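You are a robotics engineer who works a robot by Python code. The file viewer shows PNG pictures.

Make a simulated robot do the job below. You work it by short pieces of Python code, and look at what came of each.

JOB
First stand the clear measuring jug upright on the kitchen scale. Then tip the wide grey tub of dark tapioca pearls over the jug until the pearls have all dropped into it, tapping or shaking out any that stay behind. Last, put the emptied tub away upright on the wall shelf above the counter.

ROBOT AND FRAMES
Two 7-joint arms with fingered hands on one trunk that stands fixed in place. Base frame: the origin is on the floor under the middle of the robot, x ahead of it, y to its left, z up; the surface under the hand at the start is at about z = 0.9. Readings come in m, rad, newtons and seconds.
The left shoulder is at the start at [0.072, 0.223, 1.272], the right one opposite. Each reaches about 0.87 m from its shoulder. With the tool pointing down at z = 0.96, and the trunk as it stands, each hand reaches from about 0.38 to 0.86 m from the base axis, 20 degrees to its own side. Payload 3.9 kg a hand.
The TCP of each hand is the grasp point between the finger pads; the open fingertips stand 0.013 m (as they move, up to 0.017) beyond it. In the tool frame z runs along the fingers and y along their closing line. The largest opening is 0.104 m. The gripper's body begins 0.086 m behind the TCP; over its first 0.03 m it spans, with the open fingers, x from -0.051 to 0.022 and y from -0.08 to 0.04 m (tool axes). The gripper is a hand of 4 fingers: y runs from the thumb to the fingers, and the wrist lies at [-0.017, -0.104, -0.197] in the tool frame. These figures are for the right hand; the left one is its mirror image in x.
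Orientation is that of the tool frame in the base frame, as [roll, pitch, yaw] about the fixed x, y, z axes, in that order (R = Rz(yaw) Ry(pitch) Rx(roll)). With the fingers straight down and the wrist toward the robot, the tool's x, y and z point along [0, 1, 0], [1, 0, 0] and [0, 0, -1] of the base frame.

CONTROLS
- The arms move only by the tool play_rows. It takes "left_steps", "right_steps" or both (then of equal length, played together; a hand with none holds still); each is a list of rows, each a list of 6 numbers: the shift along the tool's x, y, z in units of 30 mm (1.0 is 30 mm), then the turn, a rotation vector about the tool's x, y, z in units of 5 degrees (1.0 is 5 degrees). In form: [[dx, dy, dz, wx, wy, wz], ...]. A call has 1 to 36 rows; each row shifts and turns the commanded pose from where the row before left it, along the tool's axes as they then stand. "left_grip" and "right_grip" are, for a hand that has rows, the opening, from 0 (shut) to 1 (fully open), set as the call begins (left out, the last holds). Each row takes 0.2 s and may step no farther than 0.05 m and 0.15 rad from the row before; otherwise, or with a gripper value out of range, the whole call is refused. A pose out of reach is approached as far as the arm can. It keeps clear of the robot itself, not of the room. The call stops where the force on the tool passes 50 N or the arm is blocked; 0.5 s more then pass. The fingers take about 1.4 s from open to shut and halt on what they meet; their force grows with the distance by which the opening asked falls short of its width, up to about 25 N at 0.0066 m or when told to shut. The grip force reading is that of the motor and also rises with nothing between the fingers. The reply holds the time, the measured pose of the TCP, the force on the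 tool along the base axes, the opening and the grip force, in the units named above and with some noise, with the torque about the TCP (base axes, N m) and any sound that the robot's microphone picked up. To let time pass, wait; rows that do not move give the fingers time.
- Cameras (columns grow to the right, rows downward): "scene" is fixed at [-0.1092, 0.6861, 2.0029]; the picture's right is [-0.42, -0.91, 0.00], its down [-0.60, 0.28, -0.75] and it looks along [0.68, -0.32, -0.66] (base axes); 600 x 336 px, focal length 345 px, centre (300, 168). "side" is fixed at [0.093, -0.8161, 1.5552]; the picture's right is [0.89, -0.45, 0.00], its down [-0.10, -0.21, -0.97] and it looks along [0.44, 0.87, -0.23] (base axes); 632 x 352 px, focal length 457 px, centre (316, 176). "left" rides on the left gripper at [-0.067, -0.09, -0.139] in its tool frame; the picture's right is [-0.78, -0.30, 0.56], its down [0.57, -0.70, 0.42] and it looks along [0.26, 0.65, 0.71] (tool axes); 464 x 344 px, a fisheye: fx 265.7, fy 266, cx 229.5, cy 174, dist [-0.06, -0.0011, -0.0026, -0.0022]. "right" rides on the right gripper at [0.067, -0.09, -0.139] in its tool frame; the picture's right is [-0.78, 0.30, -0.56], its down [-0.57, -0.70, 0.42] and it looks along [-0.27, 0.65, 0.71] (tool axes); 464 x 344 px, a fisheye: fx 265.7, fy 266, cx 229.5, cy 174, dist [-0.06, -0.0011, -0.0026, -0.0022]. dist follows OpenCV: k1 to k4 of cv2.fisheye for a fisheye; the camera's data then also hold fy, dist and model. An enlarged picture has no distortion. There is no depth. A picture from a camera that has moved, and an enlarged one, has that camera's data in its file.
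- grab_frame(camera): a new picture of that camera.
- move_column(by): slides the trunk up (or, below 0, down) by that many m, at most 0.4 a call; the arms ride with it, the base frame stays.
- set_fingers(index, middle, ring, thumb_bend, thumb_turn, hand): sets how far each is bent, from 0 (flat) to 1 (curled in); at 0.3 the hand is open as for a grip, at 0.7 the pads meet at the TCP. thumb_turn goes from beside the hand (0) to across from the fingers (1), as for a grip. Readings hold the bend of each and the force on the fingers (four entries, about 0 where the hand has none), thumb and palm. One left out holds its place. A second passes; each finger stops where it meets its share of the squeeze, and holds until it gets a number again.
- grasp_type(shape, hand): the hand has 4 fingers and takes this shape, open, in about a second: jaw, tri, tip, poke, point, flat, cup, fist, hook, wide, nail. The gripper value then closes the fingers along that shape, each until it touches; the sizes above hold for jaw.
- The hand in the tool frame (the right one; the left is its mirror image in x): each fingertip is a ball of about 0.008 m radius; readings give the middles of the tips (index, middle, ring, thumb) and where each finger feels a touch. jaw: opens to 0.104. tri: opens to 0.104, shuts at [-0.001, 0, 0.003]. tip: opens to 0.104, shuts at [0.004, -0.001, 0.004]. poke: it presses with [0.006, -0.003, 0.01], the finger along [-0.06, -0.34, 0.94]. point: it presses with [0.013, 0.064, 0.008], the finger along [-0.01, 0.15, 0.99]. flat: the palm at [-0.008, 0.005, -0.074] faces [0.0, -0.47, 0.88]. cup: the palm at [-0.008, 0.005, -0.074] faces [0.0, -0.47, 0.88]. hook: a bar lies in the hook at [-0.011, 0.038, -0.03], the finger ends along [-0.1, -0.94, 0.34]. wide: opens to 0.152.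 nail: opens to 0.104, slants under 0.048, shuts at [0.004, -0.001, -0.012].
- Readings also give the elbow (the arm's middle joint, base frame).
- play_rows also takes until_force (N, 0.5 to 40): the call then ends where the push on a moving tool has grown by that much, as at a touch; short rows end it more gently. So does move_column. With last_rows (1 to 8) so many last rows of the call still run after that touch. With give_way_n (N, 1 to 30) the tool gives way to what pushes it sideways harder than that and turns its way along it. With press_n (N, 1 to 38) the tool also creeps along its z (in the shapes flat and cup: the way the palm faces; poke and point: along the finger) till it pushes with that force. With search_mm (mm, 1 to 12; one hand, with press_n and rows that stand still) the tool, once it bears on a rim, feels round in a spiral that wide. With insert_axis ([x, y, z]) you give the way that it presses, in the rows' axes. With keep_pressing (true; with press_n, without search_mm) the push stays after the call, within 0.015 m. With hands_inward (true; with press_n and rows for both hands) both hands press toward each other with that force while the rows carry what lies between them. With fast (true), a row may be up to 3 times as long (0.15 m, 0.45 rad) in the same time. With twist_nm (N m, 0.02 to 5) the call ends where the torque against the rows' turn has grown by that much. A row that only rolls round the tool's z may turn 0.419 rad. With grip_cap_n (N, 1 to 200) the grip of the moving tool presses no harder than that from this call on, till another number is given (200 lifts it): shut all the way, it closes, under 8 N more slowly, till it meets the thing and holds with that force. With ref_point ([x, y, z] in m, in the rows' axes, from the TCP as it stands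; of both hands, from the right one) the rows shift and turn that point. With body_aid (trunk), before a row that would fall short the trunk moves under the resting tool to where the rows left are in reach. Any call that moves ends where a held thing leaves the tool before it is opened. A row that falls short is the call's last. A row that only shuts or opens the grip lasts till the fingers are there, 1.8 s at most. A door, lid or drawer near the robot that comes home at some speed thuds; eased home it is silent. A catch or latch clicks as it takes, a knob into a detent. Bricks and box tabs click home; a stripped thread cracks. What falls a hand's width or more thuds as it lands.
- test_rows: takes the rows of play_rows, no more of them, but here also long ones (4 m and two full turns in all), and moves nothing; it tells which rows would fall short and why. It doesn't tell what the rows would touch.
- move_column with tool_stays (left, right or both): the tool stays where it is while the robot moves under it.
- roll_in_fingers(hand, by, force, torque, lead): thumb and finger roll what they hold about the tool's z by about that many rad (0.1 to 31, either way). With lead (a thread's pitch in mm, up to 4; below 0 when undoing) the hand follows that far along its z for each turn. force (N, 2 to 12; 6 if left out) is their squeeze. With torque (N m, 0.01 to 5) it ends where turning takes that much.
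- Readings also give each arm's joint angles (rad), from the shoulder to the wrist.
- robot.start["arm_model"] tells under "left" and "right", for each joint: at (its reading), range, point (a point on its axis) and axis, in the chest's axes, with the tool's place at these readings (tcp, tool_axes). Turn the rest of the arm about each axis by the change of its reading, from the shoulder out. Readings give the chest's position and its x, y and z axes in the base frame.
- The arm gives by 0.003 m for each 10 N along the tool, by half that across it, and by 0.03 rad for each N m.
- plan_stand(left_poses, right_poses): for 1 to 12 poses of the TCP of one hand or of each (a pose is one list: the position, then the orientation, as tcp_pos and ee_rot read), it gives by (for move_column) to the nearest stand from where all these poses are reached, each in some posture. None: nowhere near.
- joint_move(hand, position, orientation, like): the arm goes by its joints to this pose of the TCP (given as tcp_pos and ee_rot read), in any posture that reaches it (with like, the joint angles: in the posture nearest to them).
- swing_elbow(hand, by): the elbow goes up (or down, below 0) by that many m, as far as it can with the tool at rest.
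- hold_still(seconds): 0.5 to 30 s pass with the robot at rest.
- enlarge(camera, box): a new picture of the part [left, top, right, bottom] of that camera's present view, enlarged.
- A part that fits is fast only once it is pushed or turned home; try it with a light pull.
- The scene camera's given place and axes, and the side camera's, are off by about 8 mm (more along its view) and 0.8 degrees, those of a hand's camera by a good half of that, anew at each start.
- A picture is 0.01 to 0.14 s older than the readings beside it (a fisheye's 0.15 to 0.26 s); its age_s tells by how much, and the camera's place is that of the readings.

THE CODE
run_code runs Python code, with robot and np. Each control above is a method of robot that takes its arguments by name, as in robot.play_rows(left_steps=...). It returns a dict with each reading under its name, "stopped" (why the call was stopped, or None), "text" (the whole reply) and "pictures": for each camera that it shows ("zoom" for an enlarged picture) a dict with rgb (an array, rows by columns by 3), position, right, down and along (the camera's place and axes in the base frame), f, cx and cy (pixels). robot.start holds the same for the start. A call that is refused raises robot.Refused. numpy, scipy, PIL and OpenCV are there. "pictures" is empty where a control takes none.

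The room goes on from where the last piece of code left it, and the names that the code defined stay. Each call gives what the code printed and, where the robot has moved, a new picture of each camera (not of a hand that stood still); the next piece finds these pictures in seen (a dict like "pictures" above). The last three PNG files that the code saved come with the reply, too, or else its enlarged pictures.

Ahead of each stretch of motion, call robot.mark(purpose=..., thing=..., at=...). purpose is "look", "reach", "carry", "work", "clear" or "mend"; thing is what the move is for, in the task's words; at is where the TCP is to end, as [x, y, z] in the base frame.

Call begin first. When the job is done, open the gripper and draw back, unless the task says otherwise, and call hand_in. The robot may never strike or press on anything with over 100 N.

Request:
begin()

```text
The code runs in /workdir/runs/start0.
time: 0.0
left_tcp_pos: [0.476, 0.376, 1.4816]
left_ee_rot: [3.141, -0.001, 1.57]
left_ft_force: [-0.7, 0.2, -0.6]
left_torque: [-0.02, 0.01, 0.04]
left_width: 0.1038
left_gripper_force: 0.1
left_shape: jaw
left_bend: [0.3, 0.3, 0.3, 0.3, 0.98]
left_finger forces: [0.1, 0.0, 0.1, 0.0, 0.1, 0.0]
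left_fingertips: [[-0.0113, 0.0583, 0.0019], [0.0113, 0.0601, 0.0048], [0.035, 0.06, -0.0003], [-0.0003, -0.0602, 0.0012]]
left_joint angles: [0.117, 2.314, 0.518, 1.529, 2.183, -1.473, 0.34]
left_elbow: [0.084, 0.425, 1.482]
right_tcp_pos: [0.5042, -0.0446, 1.5538]
right_ee_rot: [-3.141, -0.002, 1.568]
right_ft_force: [-0.1, 0.3, 0.1]
right_torque: [-0.05, -0.03, -0.02]
right_width: 0.1039
right_gripper_force: 0.1
right_shape: jaw
right_bend: [0.3, 0.3, 0.3, 0.3, 0.98]
right_finger forces: [0.0, 0.0, 0.0, 0.0, 0.0, 0.1]
right_fingertips: [[0.0123, 0.0593, 0.0034], [-0.0108, 0.0608, 0.0039], [-0.0345, 0.0587, -0.0005], [0.0001, -0.0599, 0.001]]
right_joint angles: [2.297, 0.881, -1.115, 1.358, 1.691, -1.883, 1.03]
right_elbow: [0.2689, -0.2893, 1.5143]
trunk travel left (down, up): [-0.725, 0.215]
chest position: [0.0004, -0.0003, 1.2727]
chest axes: [[1.0, -0.0002, -0.0002], [0.0002, 1.0, -0.0001], [0.0002, 0.0001, 1.0]]
at 0 s; pictures: scene, right, left, side
```

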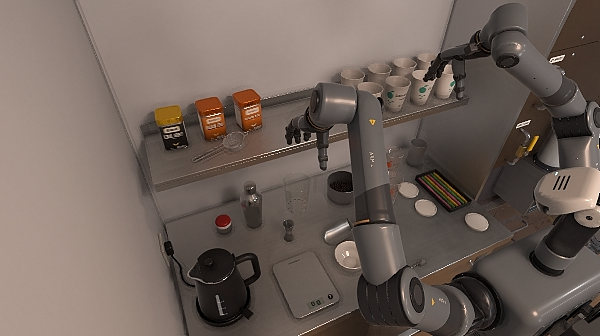

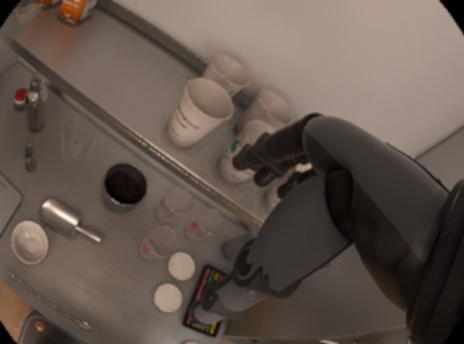

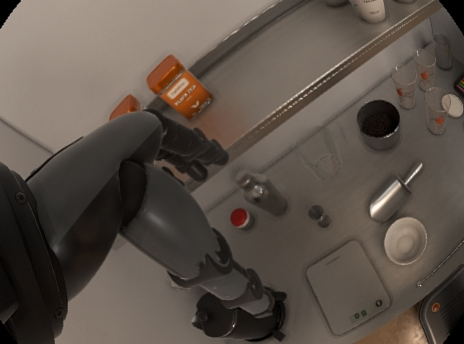

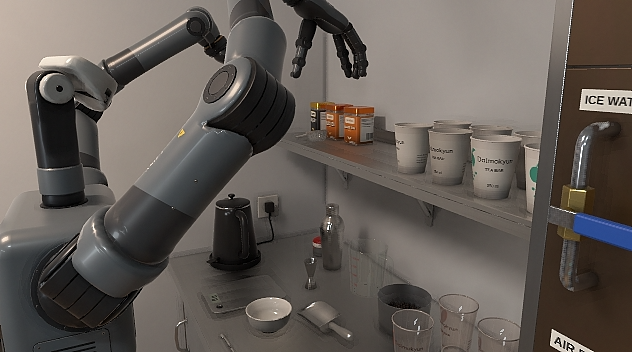

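```python
from PIL import Image
import json
print(robot.start.keys())
for k,v in robot.start['pictures'].items():
    print(k,{a:(b if a!='rgb' else b.shape) for a,b in v.items()})
print(robot.start['arm_model'])
Z={}
def zoom(cam,box,name):
    r=robot.enlarge(camera=cam,box=box)
    p=r['pictures']['zoom']
    Z[name]=p
    Image.fromarray(p['rgb']).save(name+'.png')
    print(name,p['rgb'].shape,{a:b for a,b in p.items() if a!='rgb'})
    return p
zoom('scene',[230,150,400,280],'s1')
zoom('side',[290,200,470,352],'d1')
zoom('left',[280,80,440,210],'l1')
```

```text
dict_keys(['stopped', 'text', 'time', 'left_tcp_pos', 'left_ee_rot', 'left_ft_force', 'left_torque', 'left_width', 'left_gripper_force', 'left_shape', 'left_bend', 'left_finger forces', 'left_fingertips', 'left_joint angles', 'left_elbow', 'right_tcp_pos', 'right_ee_rot', 'right_ft_force', 'right_torque', 'right_width', 'right_gripper_force', 'right_shape', 'right_bend', 'right_finger forces', 'right_fingertips', 'right_joint angles', 'right_elbow', 'trunk travel left (down, up)', 'chest position', 'chest axes', 'pictures', 'arm_model'])
scene {'position': array([-0.1092,  0.6861,  2.0029]), 'right': array([-0.423 , -0.9061,  0.    ]), 'down': array([-0.5967,  0.2786, -0.7525]), 'along': array([ 0.6819, -0.3184, -0.6585]), 'f': 344.6, 'cx': 300.0, 'cy': 168.0, 'age_s': 0.11, 'rgb': (336, 600, 3)}
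right {'position': array([0.4142, 0.0223, 1.6942]), 'right': array([ 0.2955, -0.7771,  0.5557]), 'down': array([-0.7011, -0.5715, -0.4264]), 'along': array([ 0.6489, -0.2635, -0.7138]), 'f': 265.7, 'cx': 229.5, 'cy': 174.0, 'fy': 266.0, 'dist': array([-0.06  , -0.0011, -0.0026, -0.0022]), 'model': 'fisheye', 'age_s': 0.178, 'rgb': (344, 464, 3)}
left {'position': array([0.3861, 0.3087, 1.6209]), 'right': array([-0.298 , -0.7749, -0.5574]), 'down': array([-0.701 ,  0.574 , -0.4231]), 'along': array([ 0.6478,  0.2646, -0.7143]), 'f': 265.7, 'cx': 229.5, 'cy': 174.0, 'fy': 266.0, 'dist': array([-0.06  , -0.0011, -0.0026, -0.0022]), 'model': 'fisheye', 'age_s': 0.209, 'rgb': (344, 464, 3)}
side {'position': array([ 0.093 , -0.8161,  1.5552]), 'right': array([ 0.8936, -0.4488,  0.    ]), 'down': array([-0.1047, -0.2085, -0.9724]), 'along': array([ 0.4364,  0.869 , -0.2333]), 'f': 456.9, 'cx': 316.0, 'cy': 176.0, 'age_s': 0.088, 'rgb': (352, 632, 3)}
{'left': {'at': [0.11659, 2.31343, 0.51854, 1.52891, 2.18376, -1.47306, 0.34051], 'range': [[-1.15192, 2.96706], [-0.40143, 2.56563], [-2.56563, 2.56563], [0.03491, 2.51327], [-2.86234, 2.86234], [-2.00713, 2.00713], [-3.00197, 3.00197]], 'point': [[0.0698, 0.1534, 0.0001], [0.0722, 0.2229, 0.0002], [0.0679, 0.2868, 0.0587], [0.0819, 0.4253, 0.2087], [0.1675, 0.4114, 0.2812], [0.3712, 0.3922, 0.4064], [0.4043, 0.3922, 0.3624]], 'axis': [[0.0, -0.9553, -0.2956], [0.9932, -0.0344, 0.1112], [0.0499, -0.7375, -0.6735], [0.5835, 0.5688, -0.5796], [-0.8077, 0.3329, -0.4866], [-0.2671, -0.9424, -0.2013], [-0.6018, 0.0, 0.7986]], 'slides': [False, False, False, False, False, False, False], 'tcp': [0.4756, 0.3755, 0.2098], 'tool_axes': [[0.0004, 1.0, 0.0002], [1.0, -0.0004, 0.0], [0.0, 0.0002, -1.0]]}, 'right': {'at': [2.29616, 0.88122, -1.11527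, 1.35787, 1.69105, -1.88408, 1.02887], 'range': [[-1.15192, 2.96706], [-0.40143, 2.56563], [-2.56563, 2.56563], [0.03491, 2.51327], [-2.86234, 2.86234], [-2.00713, 2.00713], [-3.00197, 3.00197]], 'point': [[0.0698, -0.1537, 0.0001], [0.0852, -0.2131, 0.0327], [0.1394, -0.2444, 0.0927], [0.2683, -0.2903, 0.2449], [0.3086, -0.2177, 0.3216], [0.3987, -0.0608, 0.479], [0.4318, -0.0608, 0.4351]], 'axis': [[0.0, -0.9554, 0.2954], [0.6635, -0.221, -0.7147], [0.6253, -0.3608, 0.692], [-0.7766, -0.2001, 0.5973], [0.2073, 0.8142, 0.5423], [0.6838, -0.5171, 0.5149], [0.6017, 0.0003, -0.7987]], 'slides': [False, False, False, False, False, False, False], 'tcp': [0.5032, -0.0439, 0.2825], 'tool_axes': [[0.0011, 1.0, 0.0012], [1.0, -0.0011, -0.0002], [-0.0001, 0.0012, -1.0]]}}
s1 (336, 600, 3) {'position': array([-0.1092,  0.6861,  2.0029]), 'right': array([-0.423 , -0.9061,  0.    ]), 'down': array([-0.5967,  0.2786, -0.7525]), 'along': array([ 0.6819, -0.3184, -0.6585]), 'f': 890.5, 'cx': 261.2, 'cy': 46.5, 'age_s': 0.11}
d1 (352, 632, 3) {'position': array([ 0.093 , -0.8161,  1.5552]), 'right': array([ 0.8936, -0.4488,  0.    ]), 'down': array([-0.1047, -0.2085, -0.9724]), 'along': array([ 0.4364,  0.869 , -0.2333]), 'f': 1058.0, 'cx': 167.8, 'cy': -55.6, 'age_s': 0.088}
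l1 (464, 464, 3) {'position': array([0.3861, 0.3087, 1.6209]), 'right': array([-0.298 , -0.7749, -0.5574]), 'down': array([-0.701 ,  0.574 , -0.4231]), 'along': array([ 0.6478,  0.2646, -0.7143]), 'f': 464.9, 'cx': -90.3, 'cy': 311.6, 'age_s': 0.209}
at 0 s; pictures: s1.png, d1.png, l1.png
```

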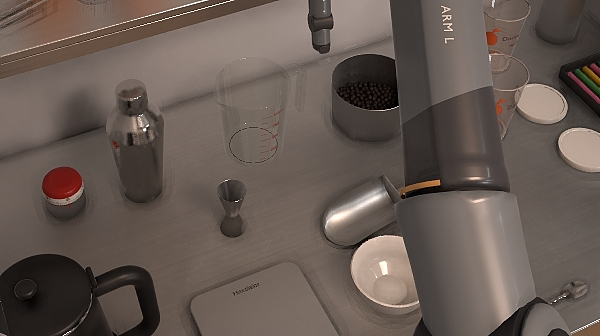

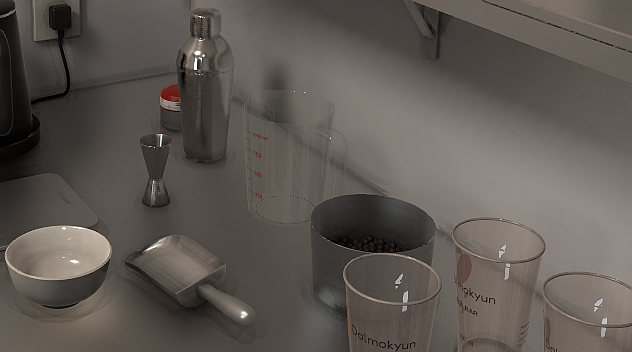

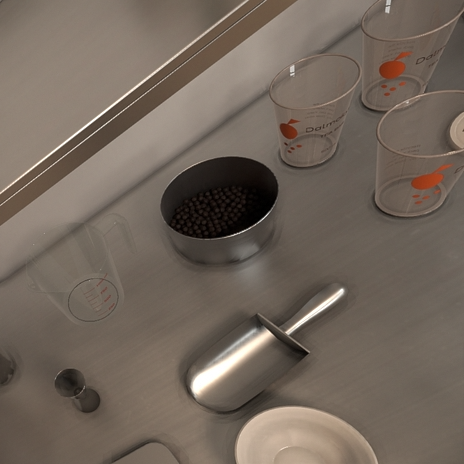

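```python
def big(name,s=2,gain=1.0):
    p=Z[name]
    im=Image.fromarray(np.clip(p['rgb'].astype(float)*gain,0,255).astype(np.uint8))
    im=im.resize((im.width*s,im.height*s),Image.BICUBIC); im.save(name+'.png')
zoom('scene',[270,165,365,218],'s2');big('s2',2,1.5)
zoom('side',[340,232,446,332],'d2');big('d2',2,1.6)
zoom('left',[285,110,360,190],'l2');big('l2',2,1.6)
```

```text
s2 (336, 600, 3) {'position': array([-0.1092,  0.6861,  2.0029]), 'right': array([-0.423 , -0.9061,  0.    ]), 'down': array([-0.5967,  0.2786, -0.7525]), 'along': array([ 0.6819, -0.3184, -0.6585]), 'f': 2176.1, 'cx': 189.5, 'cy': 19.6, 'age_s': 0.11}
d2 (352, 632, 3) {'position': array([ 0.093 , -0.8161,  1.5552]), 'right': array([ 0.8936, -0.4488,  0.    ]), 'down': array([-0.1047, -0.2085, -0.9724]), 'along': array([ 0.4364,  0.869 , -0.2333]), 'f': 1608.2, 'cx': 45.0, 'cy': -197.1, 'age_s': 0.088}
l2 (464, 464, 3) {'position': array([0.3861, 0.3087, 1.6209]), 'right': array([-0.298 , -0.7749, -0.5574]), 'down': array([-0.701 ,  0.574 , -0.4231]), 'along': array([ 0.6478,  0.2646, -0.7143]), 'f': 1337.4, 'cx': -285.0, 'cy': 370.4, 'age_s': 0.209}
at 0 s; pictures: s2.png, d2.png, l2.png
```

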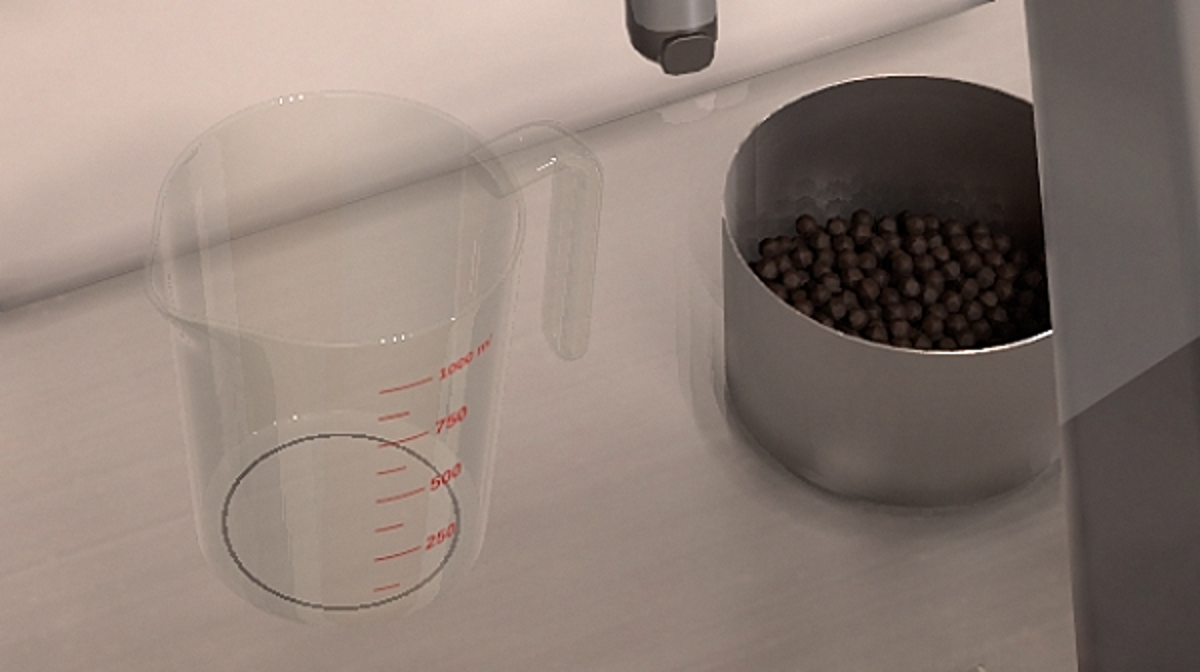

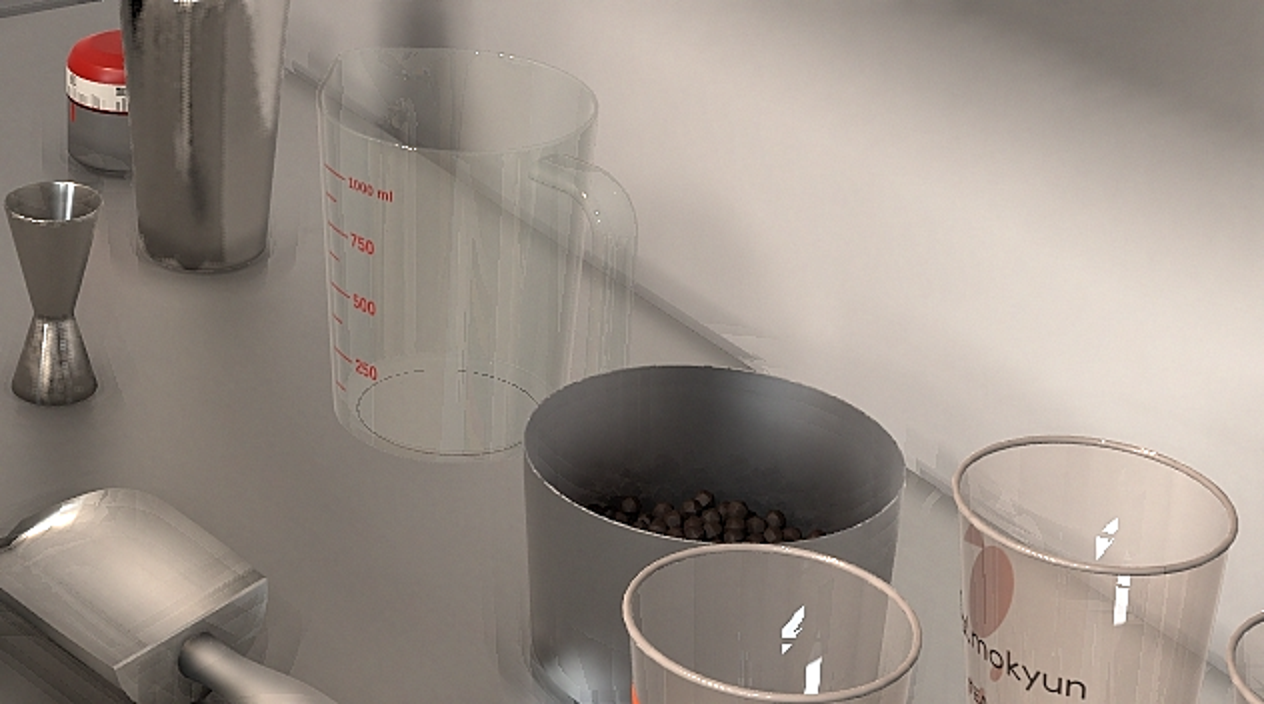

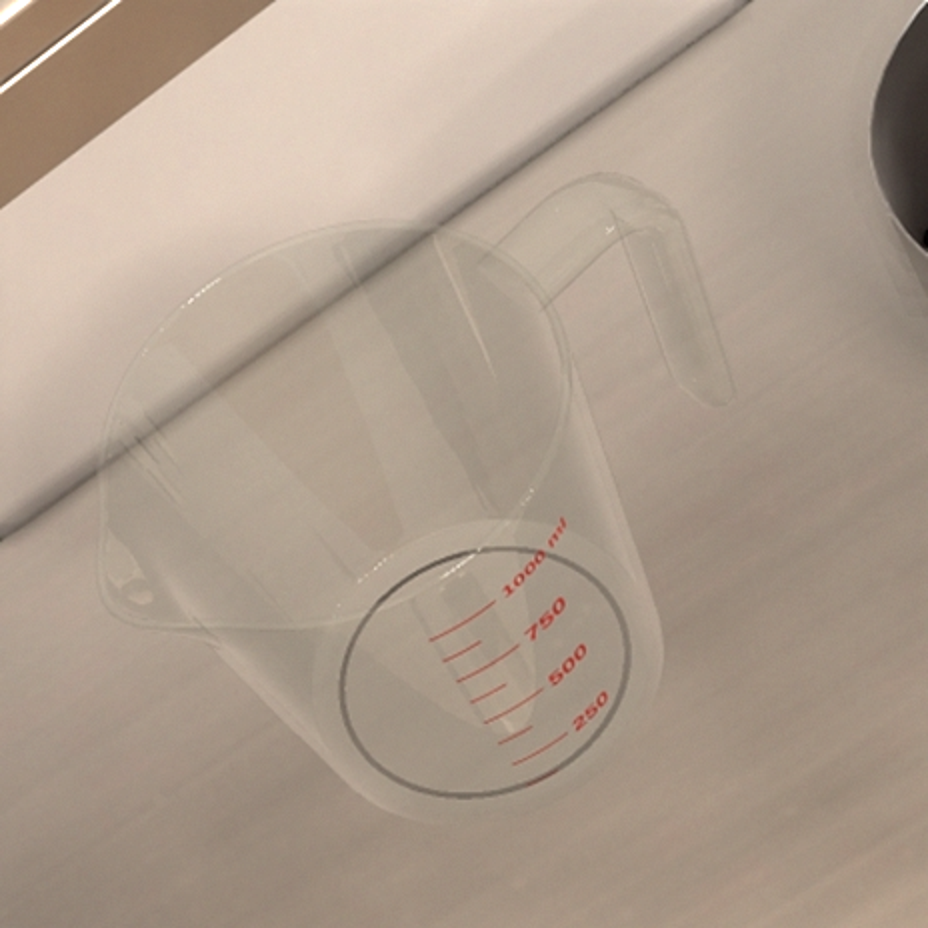

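```python
zoom('right',[45,100,165,220],'r2');big('r2',2,1.6)
zoom('left',[345,90,415,160],'l3');big('l3',2,1.6)
zoom('left',[295,180,435,340],'l4');big('l4',2,1.4)
```

```text
r2 (464, 464, 3) {'position': array([0.4142, 0.0223, 1.6942]), 'right': array([ 0.2955, -0.7771,  0.5557]), 'down': array([-0.7011, -0.5715, -0.4264]), 'along': array([ 0.6489, -0.2635, -0.7138]), 'f': 698.3, 'cx': 637.7, 'cy': 282.4, 'age_s': 0.178}
l3 (464, 464, 3) {'position': array([0.3861, 0.3087, 1.6209]), 'right': array([-0.298 , -0.7749, -0.5574]), 'down': array([-0.701 ,  0.574 , -0.4231]), 'along': array([ 0.6478,  0.2646, -0.7143]), 'f': 1002.3, 'cx': -472.5, 'cy': 472.3, 'age_s': 0.209}
l4 (464, 464, 3) {'position': array([0.3861, 0.3087, 1.6209]), 'right': array([-0.298 , -0.7749, -0.5574]), 'down': array([-0.701 ,  0.574 , -0.4231]), 'along': array([ 0.6478,  0.2646, -0.7143]), 'f': 385.6, 'cx': -97.6, 'cy': 0.9, 'age_s': 0.209}
at 0 s; pictures: r2.png, l3.png, l4.png
```

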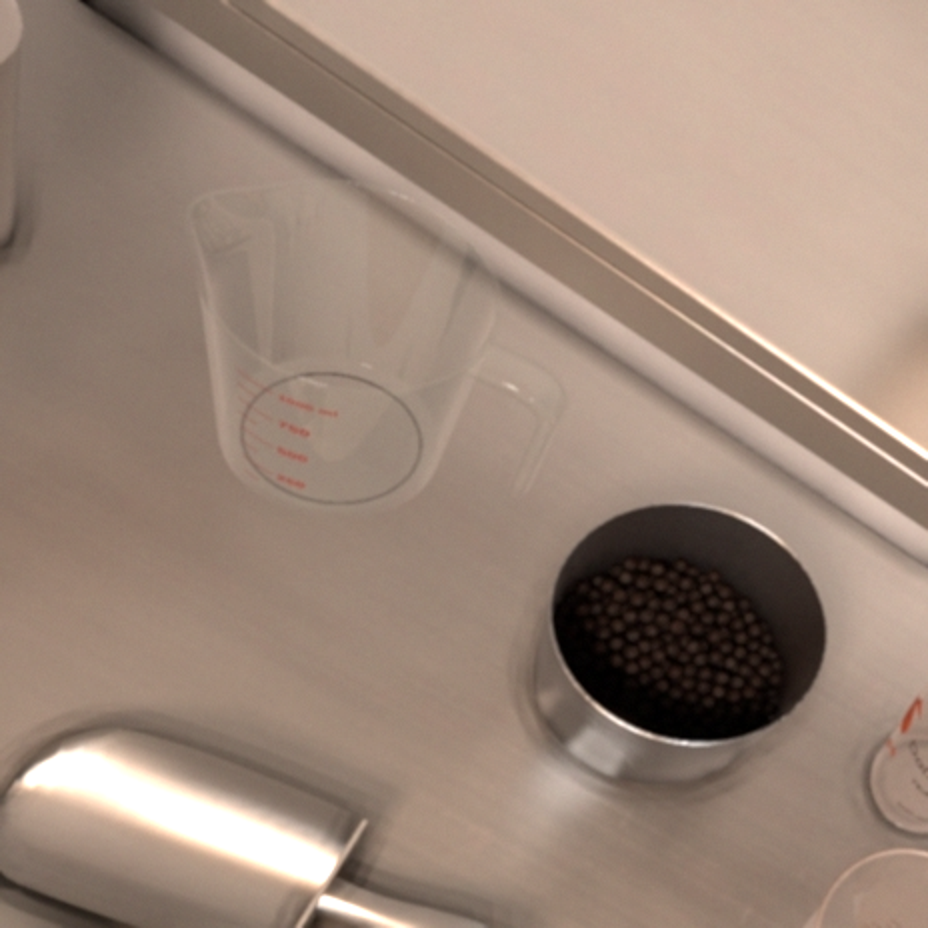

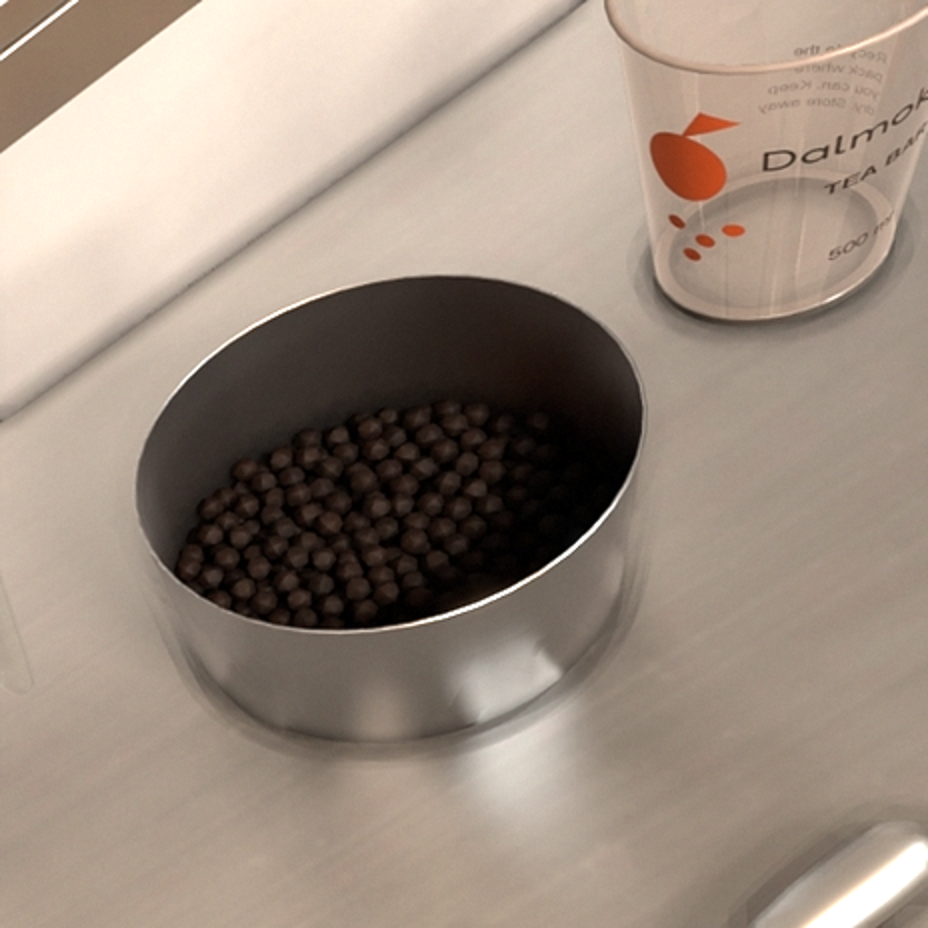

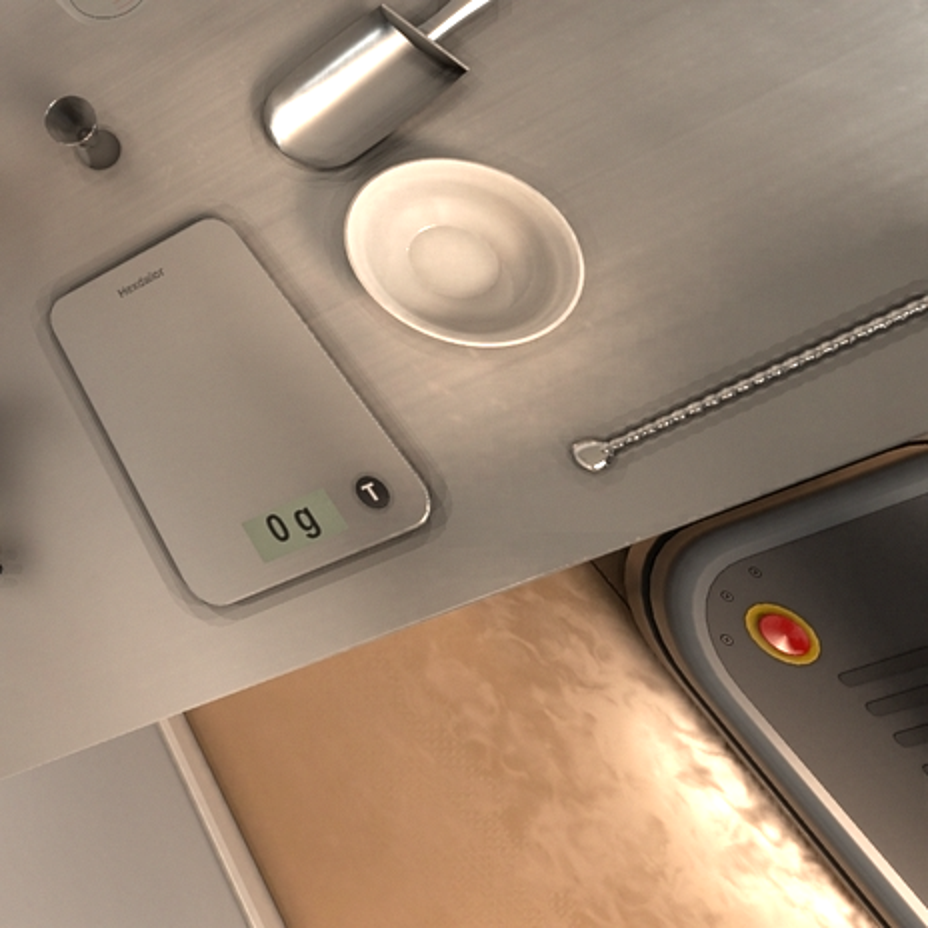

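```python
zoom('scene',[230,215,420,325],'s3');big('s3',2,1.4)
zoom('scene',[130,50,430,200],'s4');big('s4',2,1.4)
zoom('side',[170,230,380,350],'d3');big('d3',2,1.6)
```

```text
s3 (336, 600, 3) {'position': array([-0.1092,  0.6861,  2.0029]), 'right': array([-0.423 , -0.9061,  0.    ]), 'down': array([-0.5967,  0.2786, -0.7525]), 'along': array([ 0.6819, -0.3184, -0.6585]), 'f': 1052.5, 'cx': 223.6, 'cy': -143.6, 'age_s': 0.11}
s4 (336, 600, 3) {'position': array([-0.1092,  0.6861,  2.0029]), 'right': array([-0.423 , -0.9061,  0.    ]), 'down': array([-0.5967,  0.2786, -0.7525]), 'along': array([ 0.6819, -0.3184, -0.6585]), 'f': 689.1, 'cx': 340.0, 'cy': 254.0, 'age_s': 0.11}
d3 (352, 632, 3) {'position': array([ 0.093 , -0.8161,  1.5552]), 'right': array([ 0.8936, -0.4488,  0.    ]), 'down': array([-0.1047, -0.2085, -0.9724]), 'along': array([ 0.4364,  0.869 , -0.2333]), 'f': 1340.1, 'cx': 436.3, 'cy': -158.4, 'age_s': 0.088}
at 0 s; pictures: s3.png, s4.png, d3.png
```

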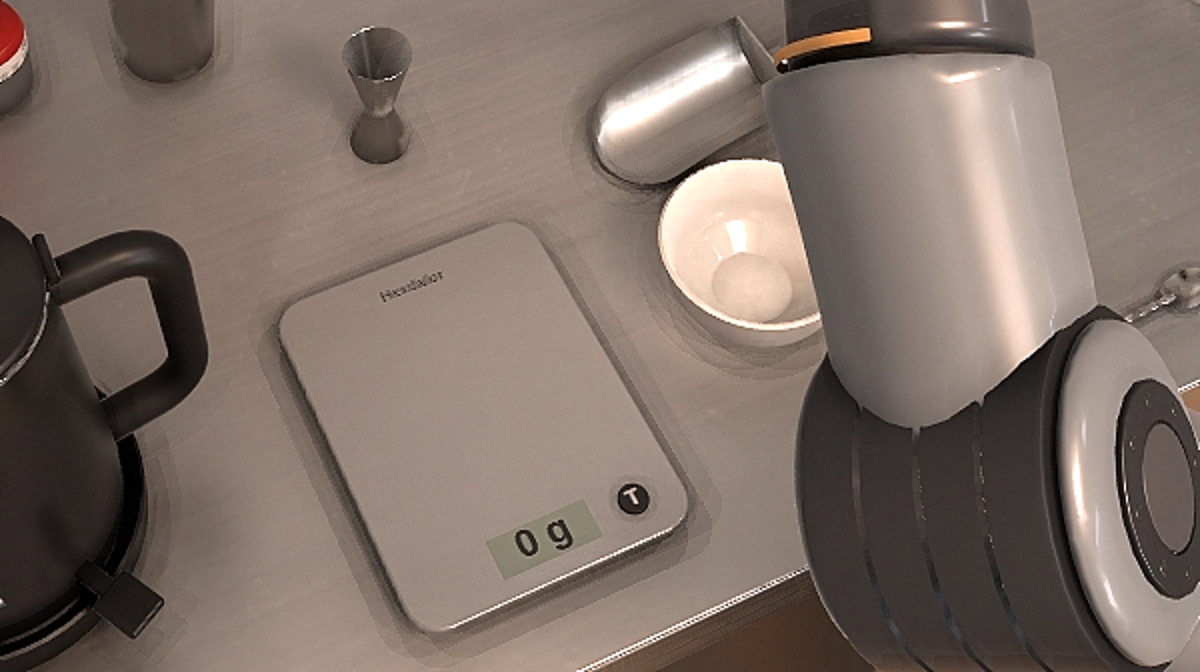

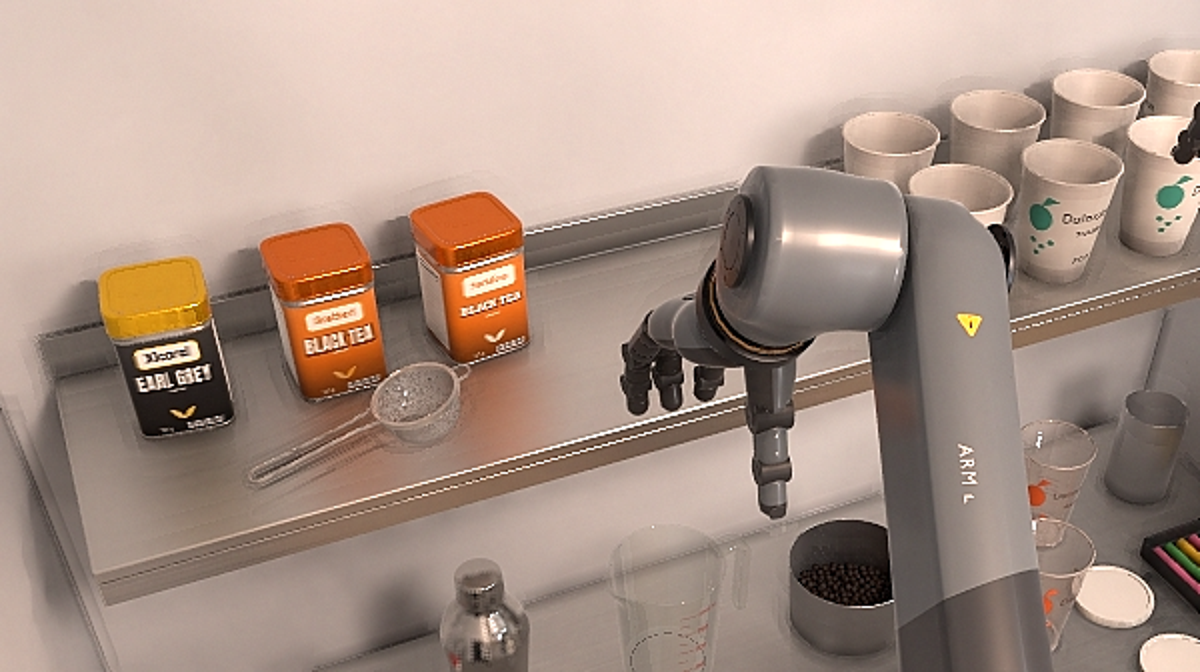

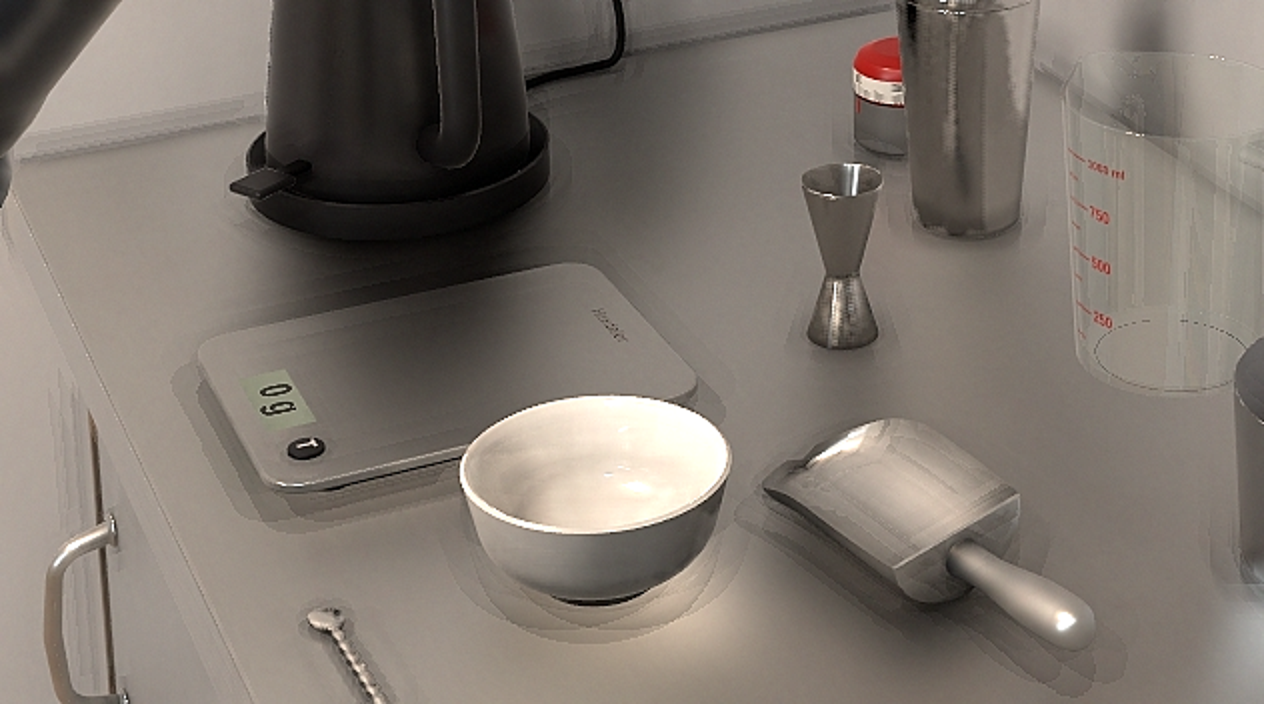

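```python
zoom('side',[270,80,550,250],'d4');big('d4',2,1.4)
zoom('right',[0,0,280,280],'r4');big('r4',2,1.4)
zoom('left',[150,0,464,280],'l5');big('l5',2,1.4)
```

```text
d4 (352, 632, 3) {'position': array([ 0.093 , -0.8161,  1.5552]), 'right': array([ 0.8936, -0.4488,  0.    ]), 'down': array([-0.1047, -0.2085, -0.9724]), 'along': array([ 0.4364,  0.869 , -0.2333]), 'f': 946.0, 'cx': 121.4, 'cy': 198.8, 'age_s': 0.088}
r4 (464, 464, 3) {'position': array([0.4142, 0.0223, 1.6942]), 'right': array([ 0.2955, -0.7771,  0.5557]), 'down': array([-0.7011, -0.5715, -0.4264]), 'along': array([ 0.6489, -0.2635, -0.7138]), 'f': 164.0, 'cx': 351.3, 'cy': 351.3, 'age_s': 0.178}
l5 (464, 464, 3) {'position': array([0.3861, 0.3087, 1.6209]), 'right': array([-0.298 , -0.7749, -0.5574]), 'down': array([-0.701 ,  0.574 , -0.4231]), 'along': array([ 0.6478,  0.2646, -0.7143]), 'f': 162.6, 'cx': 115.1, 'cy': 348.4, 'age_s': 0.209}
at 0 s; pictures: d4.png, r4.png, l5.png
```

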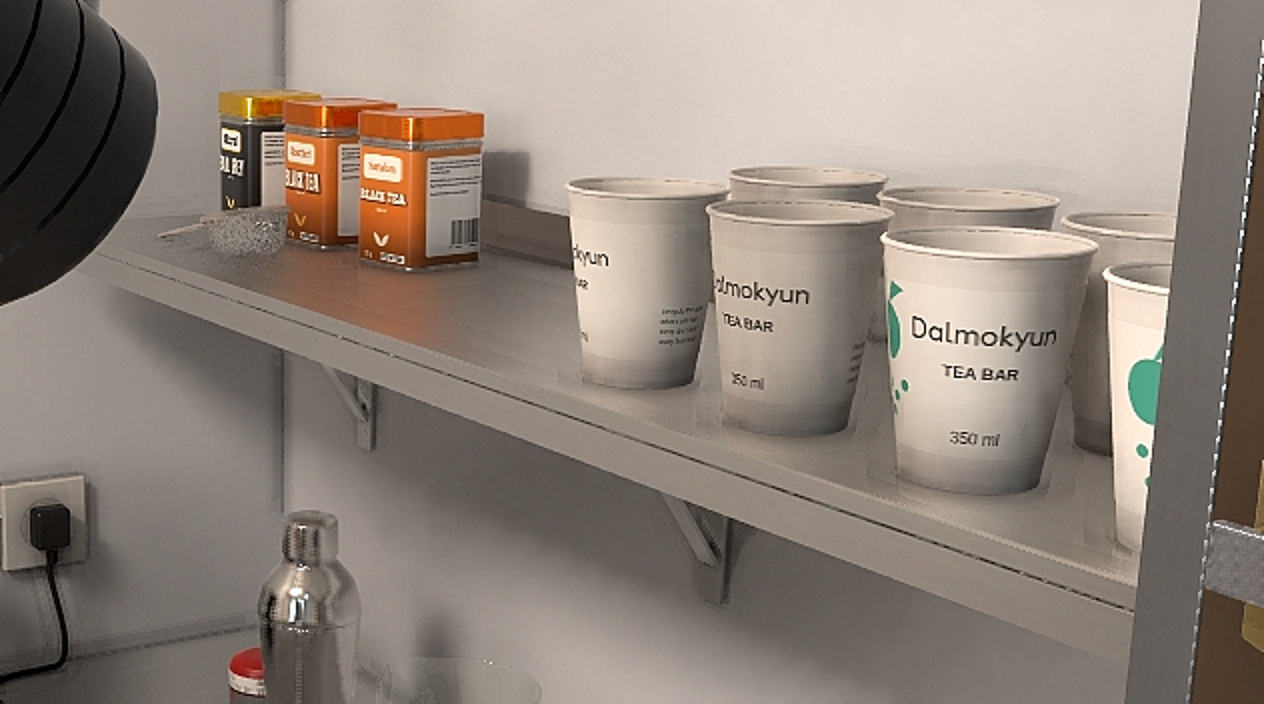

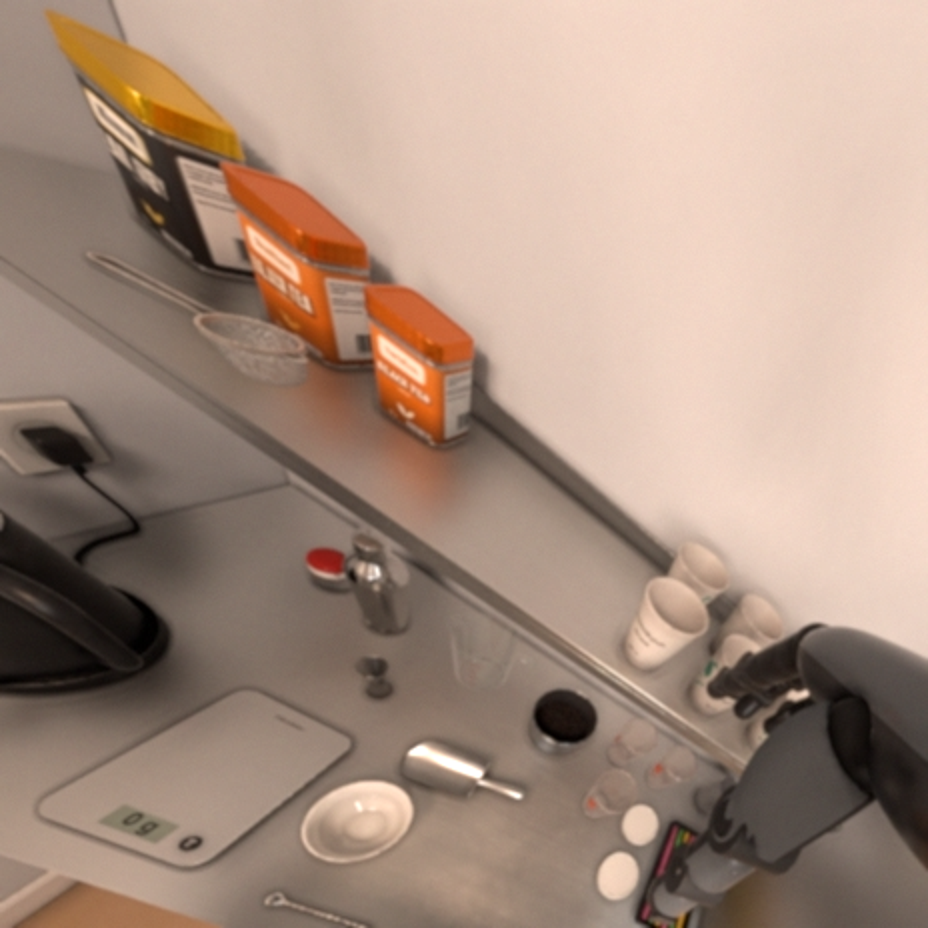

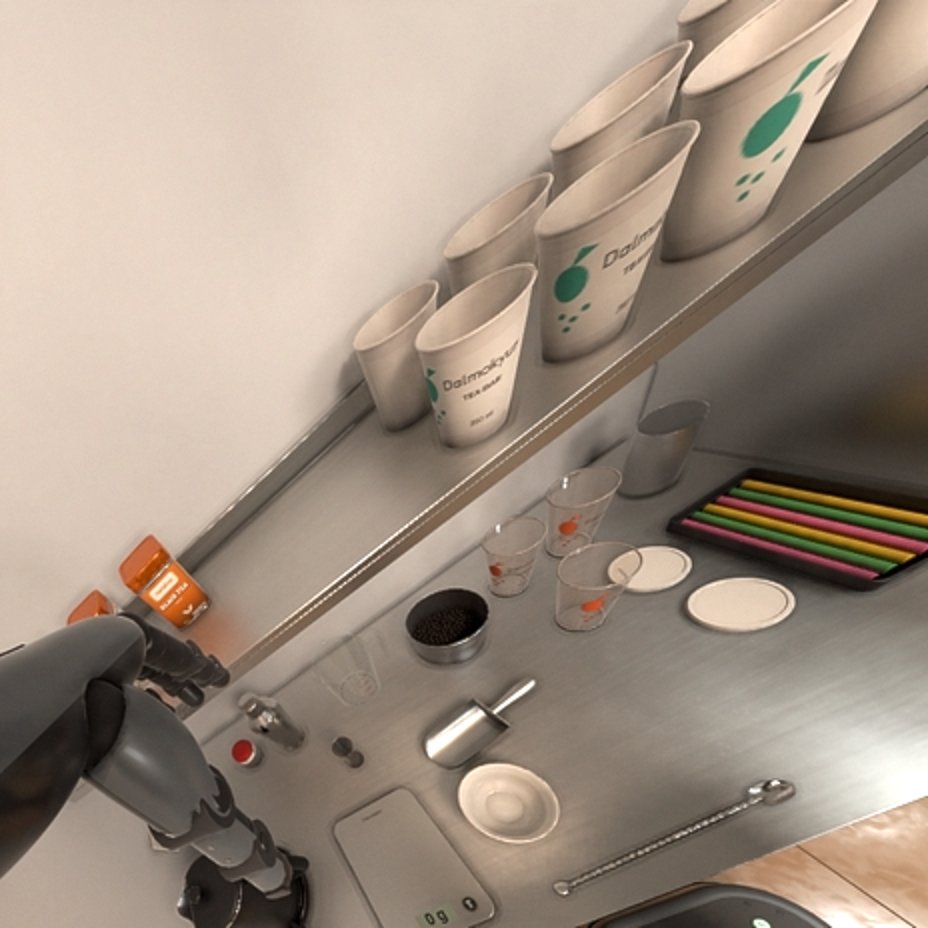

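```python
from scipy.optimize import least_squares
from scipy.spatial.transform import Rotation as Rot
np.set_printoptions(precision=4,suppress=True,linewidth=160)
CAM={'s':'scene','d':'side','l':'left','r':'right'}
corr={c:np.zeros(6) for c in 'sdlr'}
def campose(p,c):
    Rm=np.array([p['right'],p['down'],p['along']]).T
    return p['position']+c[:3], Rot.from_rotvec(c[3:]).as_matrix()@Rm
def proj(name,X,cc=None,s=2):
    p=Z[name]; c=(cc or corr)[name[0]]
    o,Rm=campose(p,c); q=(np.atleast_2d(X)-o)@Rm
    return np.squeeze(np.stack([p['f']*q[:,0]/q[:,2]+p['cx'],p['f']*q[:,1]/q[:,2]+p['cy']],1)*s)
def ray(name,uv,cc=None,s=2):
    p=Z[name]; c=(cc or corr)[name[0]]
    o,Rm=campose(p,c); d=Rm@np.array([(uv[0]/s-p['cx'])/p['f'],(uv[1]/s-p['cy'])/p['f'],1]); return o,d/np.linalg.norm(d)
def onz(name,uv,z):
    o,d=ray(name,uv); return o+d*(z-o[2])/d[2]
def tri(obs):
    A=np.zeros((3,3));b=np.zeros(3)
    for n,uv in obs.items():
        o,d=ray(n,uv);M=np.eye(3)-np.outer(d,d);A+=M;b+=M@o
    return np.linalg.solve(A,b)
P={'jugbot':{'s2':(341,521),'d2':(450,412),'l2':(485,672),'r2':(332,438)},
'tubrim':{'d2':(715,455),'l3':(391,453),'r2':(689,622)},
'T':{'s3':(633,498),'d3':(306,448),'l4':(372,492),'r4':(191,843)},
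'jig':{'s3':(377,53),'d3':(842,180),'l4':(70,120),'r4':(372,667)},
'bowl':{'d3':(596,464),'l4':(464,252),'r4':(357,821)},
'tick':{'s2':(380,392),'d2':(325,165),'l2':(430,640)},
'250':{'s2':(440,537),'d2':(366,371),'l2':(590,712),'r2':(291,482)},
'750':{'s2':(451,419),'d2':(362,244),'l2':(546,619),'r2':(294,430)},
'spoon':{'d3':(326,619),'l4':(592,455),'r4':(275,902)},
'hex':{'s3':(412,286),'d3':(610,326),'l4':(141,282),'r4':(290,722)},
'leaf':{'s4':(495,337),'d4':(381,240),'r4':(406,412),'l5':(190,607)},
'scoopc':{'s3':(738,16),'d3':(1019,495),'l4':(383,5),'r2':(366,821)},
'cup1':{'s4':(961,194),'d4':(648,187),'r4':(677,607),'l5':(477,308)},
'cup2':{'s4':(891,135),'d4':(808,177),'r4':(700,566),'l5':(396,315)},
}
names=list(P)
def res(x):
    cc={c:x[6*i:6*i+6] for i,c in enumerate('sdlr')}
    r=[]
    for i,c in enumerate('sdlr'):
        k=1 if c in 'sd' else 0.55
        r+=list(cc[c][:3]/(0.006*k))+list(cc[c][3:]/(0.01*k))
    for j,n in enumerate(names):
        X=x[24+3*j:27+3*j]
        for v,uv in P[n].items():
            sig=max(2,Z[v]['f']*2*0.0012)
            r+=list((proj(v,X,cc)-uv)/sig)
    return np.array(r)
x0=np.r_[np.zeros(24),np.concatenate([tri(P[n]) for n in names])]
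sol=least_squares(res,x0,loss='soft_l1')
for i,c in enumerate('sdlr'): corr[c]=sol.x[6*i:6*i+6]; print(c,corr[c])
for j,n in enumerate(names):
    X=sol.x[24+3*j:27+3*j]
    print(n,X,x0[24+3*j:27+3*j],{v:np.round(proj(v,X)-uv,0) for v,uv in P[n].items()})
```

```text
s [-0.0042 -0.0023  0.0062 -0.0088  0.0037  0.0048]
d [-0.0004  0.0017  0.0008  0.0077 -0.0034 -0.0037]
l [-0.0004 -0.0005  0.0001 -0.0067  0.0036  0.0003]
r [ 0.0018  0.0007 -0.0019  0.0019 -0.0075 -0.0036]
jugbot [0.8114 0.2601 0.8994] [0.8164 0.2651 0.8854] {'s2': array([0., 0.]), 'd2': array([-2.,  0.]), 'l2': array([-1., -1.]), 'r2': array([0., 1.])}
tubrim [0.7867 0.0498 0.9842] [0.7897 0.0513 0.9719] {'d2': array([-4., -1.]), 'l3': array([-2.,  0.]), 'r2': array([3., 3.])}
T [0.3744 0.334  0.9191] [0.3737 0.3396 0.9055] {'s3': array([ 1., -0.]), 'd3': array([0., 0.]), 'l4': array([-0.,  1.]), 'r4': array([ 0., -1.])}
jig [0.6695 0.36   0.9866] [0.6725 0.3659 0.9738] {'s3': array([0., 1.]), 'd3': array([-0.,  0.]), 'l4': array([-0., -1.]), 'r4': array([-0., -1.])}
bowl [0.4666 0.1978 0.9556] [0.4649 0.2014 0.9416] {'d3': array([-4., -0.]), 'l4': array([-0., -0.]), 'r4': array([3., 0.])}
tick [0.7553 0.2733 1.0207] [0.7613 0.2783 1.0087] {'s2': array([-2.,  1.]), 'd2': array([ 1., -1.]), 'l2': array([1., 0.])}
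250 [0.7618 0.2475 0.9353] [0.7655 0.2521 0.9224] {'s2': array([-2., -0.]), 'd2': array([2., 1.]), 'l2': array([ 2., -1.]), 'r2': array([-1., -1.])}
750 [0.758  0.2464 0.9942] [0.7615 0.2509 0.9823] {'s2': array([-2.,  1.]), 'd2': array([2., 1.]), 'l2': array([ 2., -1.]), 'r2': array([-1., -1.])}
spoon [0.3505 0.215  0.9029] [0.3455 0.2158 0.8888] {'d3': array([1., 0.]), 'l4': array([0., 1.]), 'r4': array([ 0., -4.])}
hex [0.5496 0.3897 0.9175] [0.5515 0.3966 0.9038] {'s3': array([ 0., -0.]), 'd3': array([-0., -0.]), 'l4': array([-1.,  0.]), 'r4': array([0., 1.])}
leaf [0.833  0.4125 1.3491] [0.8351 0.4163 1.343 ] {'s4': array([ 0., -0.]), 'd4': array([ 1., -1.]), 'r4': array([-1.,  1.]), 'l5': array([-1.,  1.])}
scoopc [0.6366 0.1141 0.9391] [0.6392 0.1175 0.9258] {'s3': array([0., 0.]), 'd3': array([2., 0.]), 'l4': array([ 1., -0.]), 'r2': array([-1., -1.])}
cup1 [0.758  0.0083 1.4346] [0.7598 0.0099 1.4281] {'s4': array([ 1., -3.]), 'd4': array([-0.,  1.]), 'r4': array([-1., -0.]), 'l5': array([-0.,  0.])}
cup2 [0.874  0.0092 1.4349] [0.8748 0.0121 1.429 ] {'s4': array([-0.,  0.]), 'd4': array([-0., -1.]), 'r4': array([2., 1.]), 'l5': array([-0.,  1.])}
at 0 s; pictures: none, as the robot has not moved
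```

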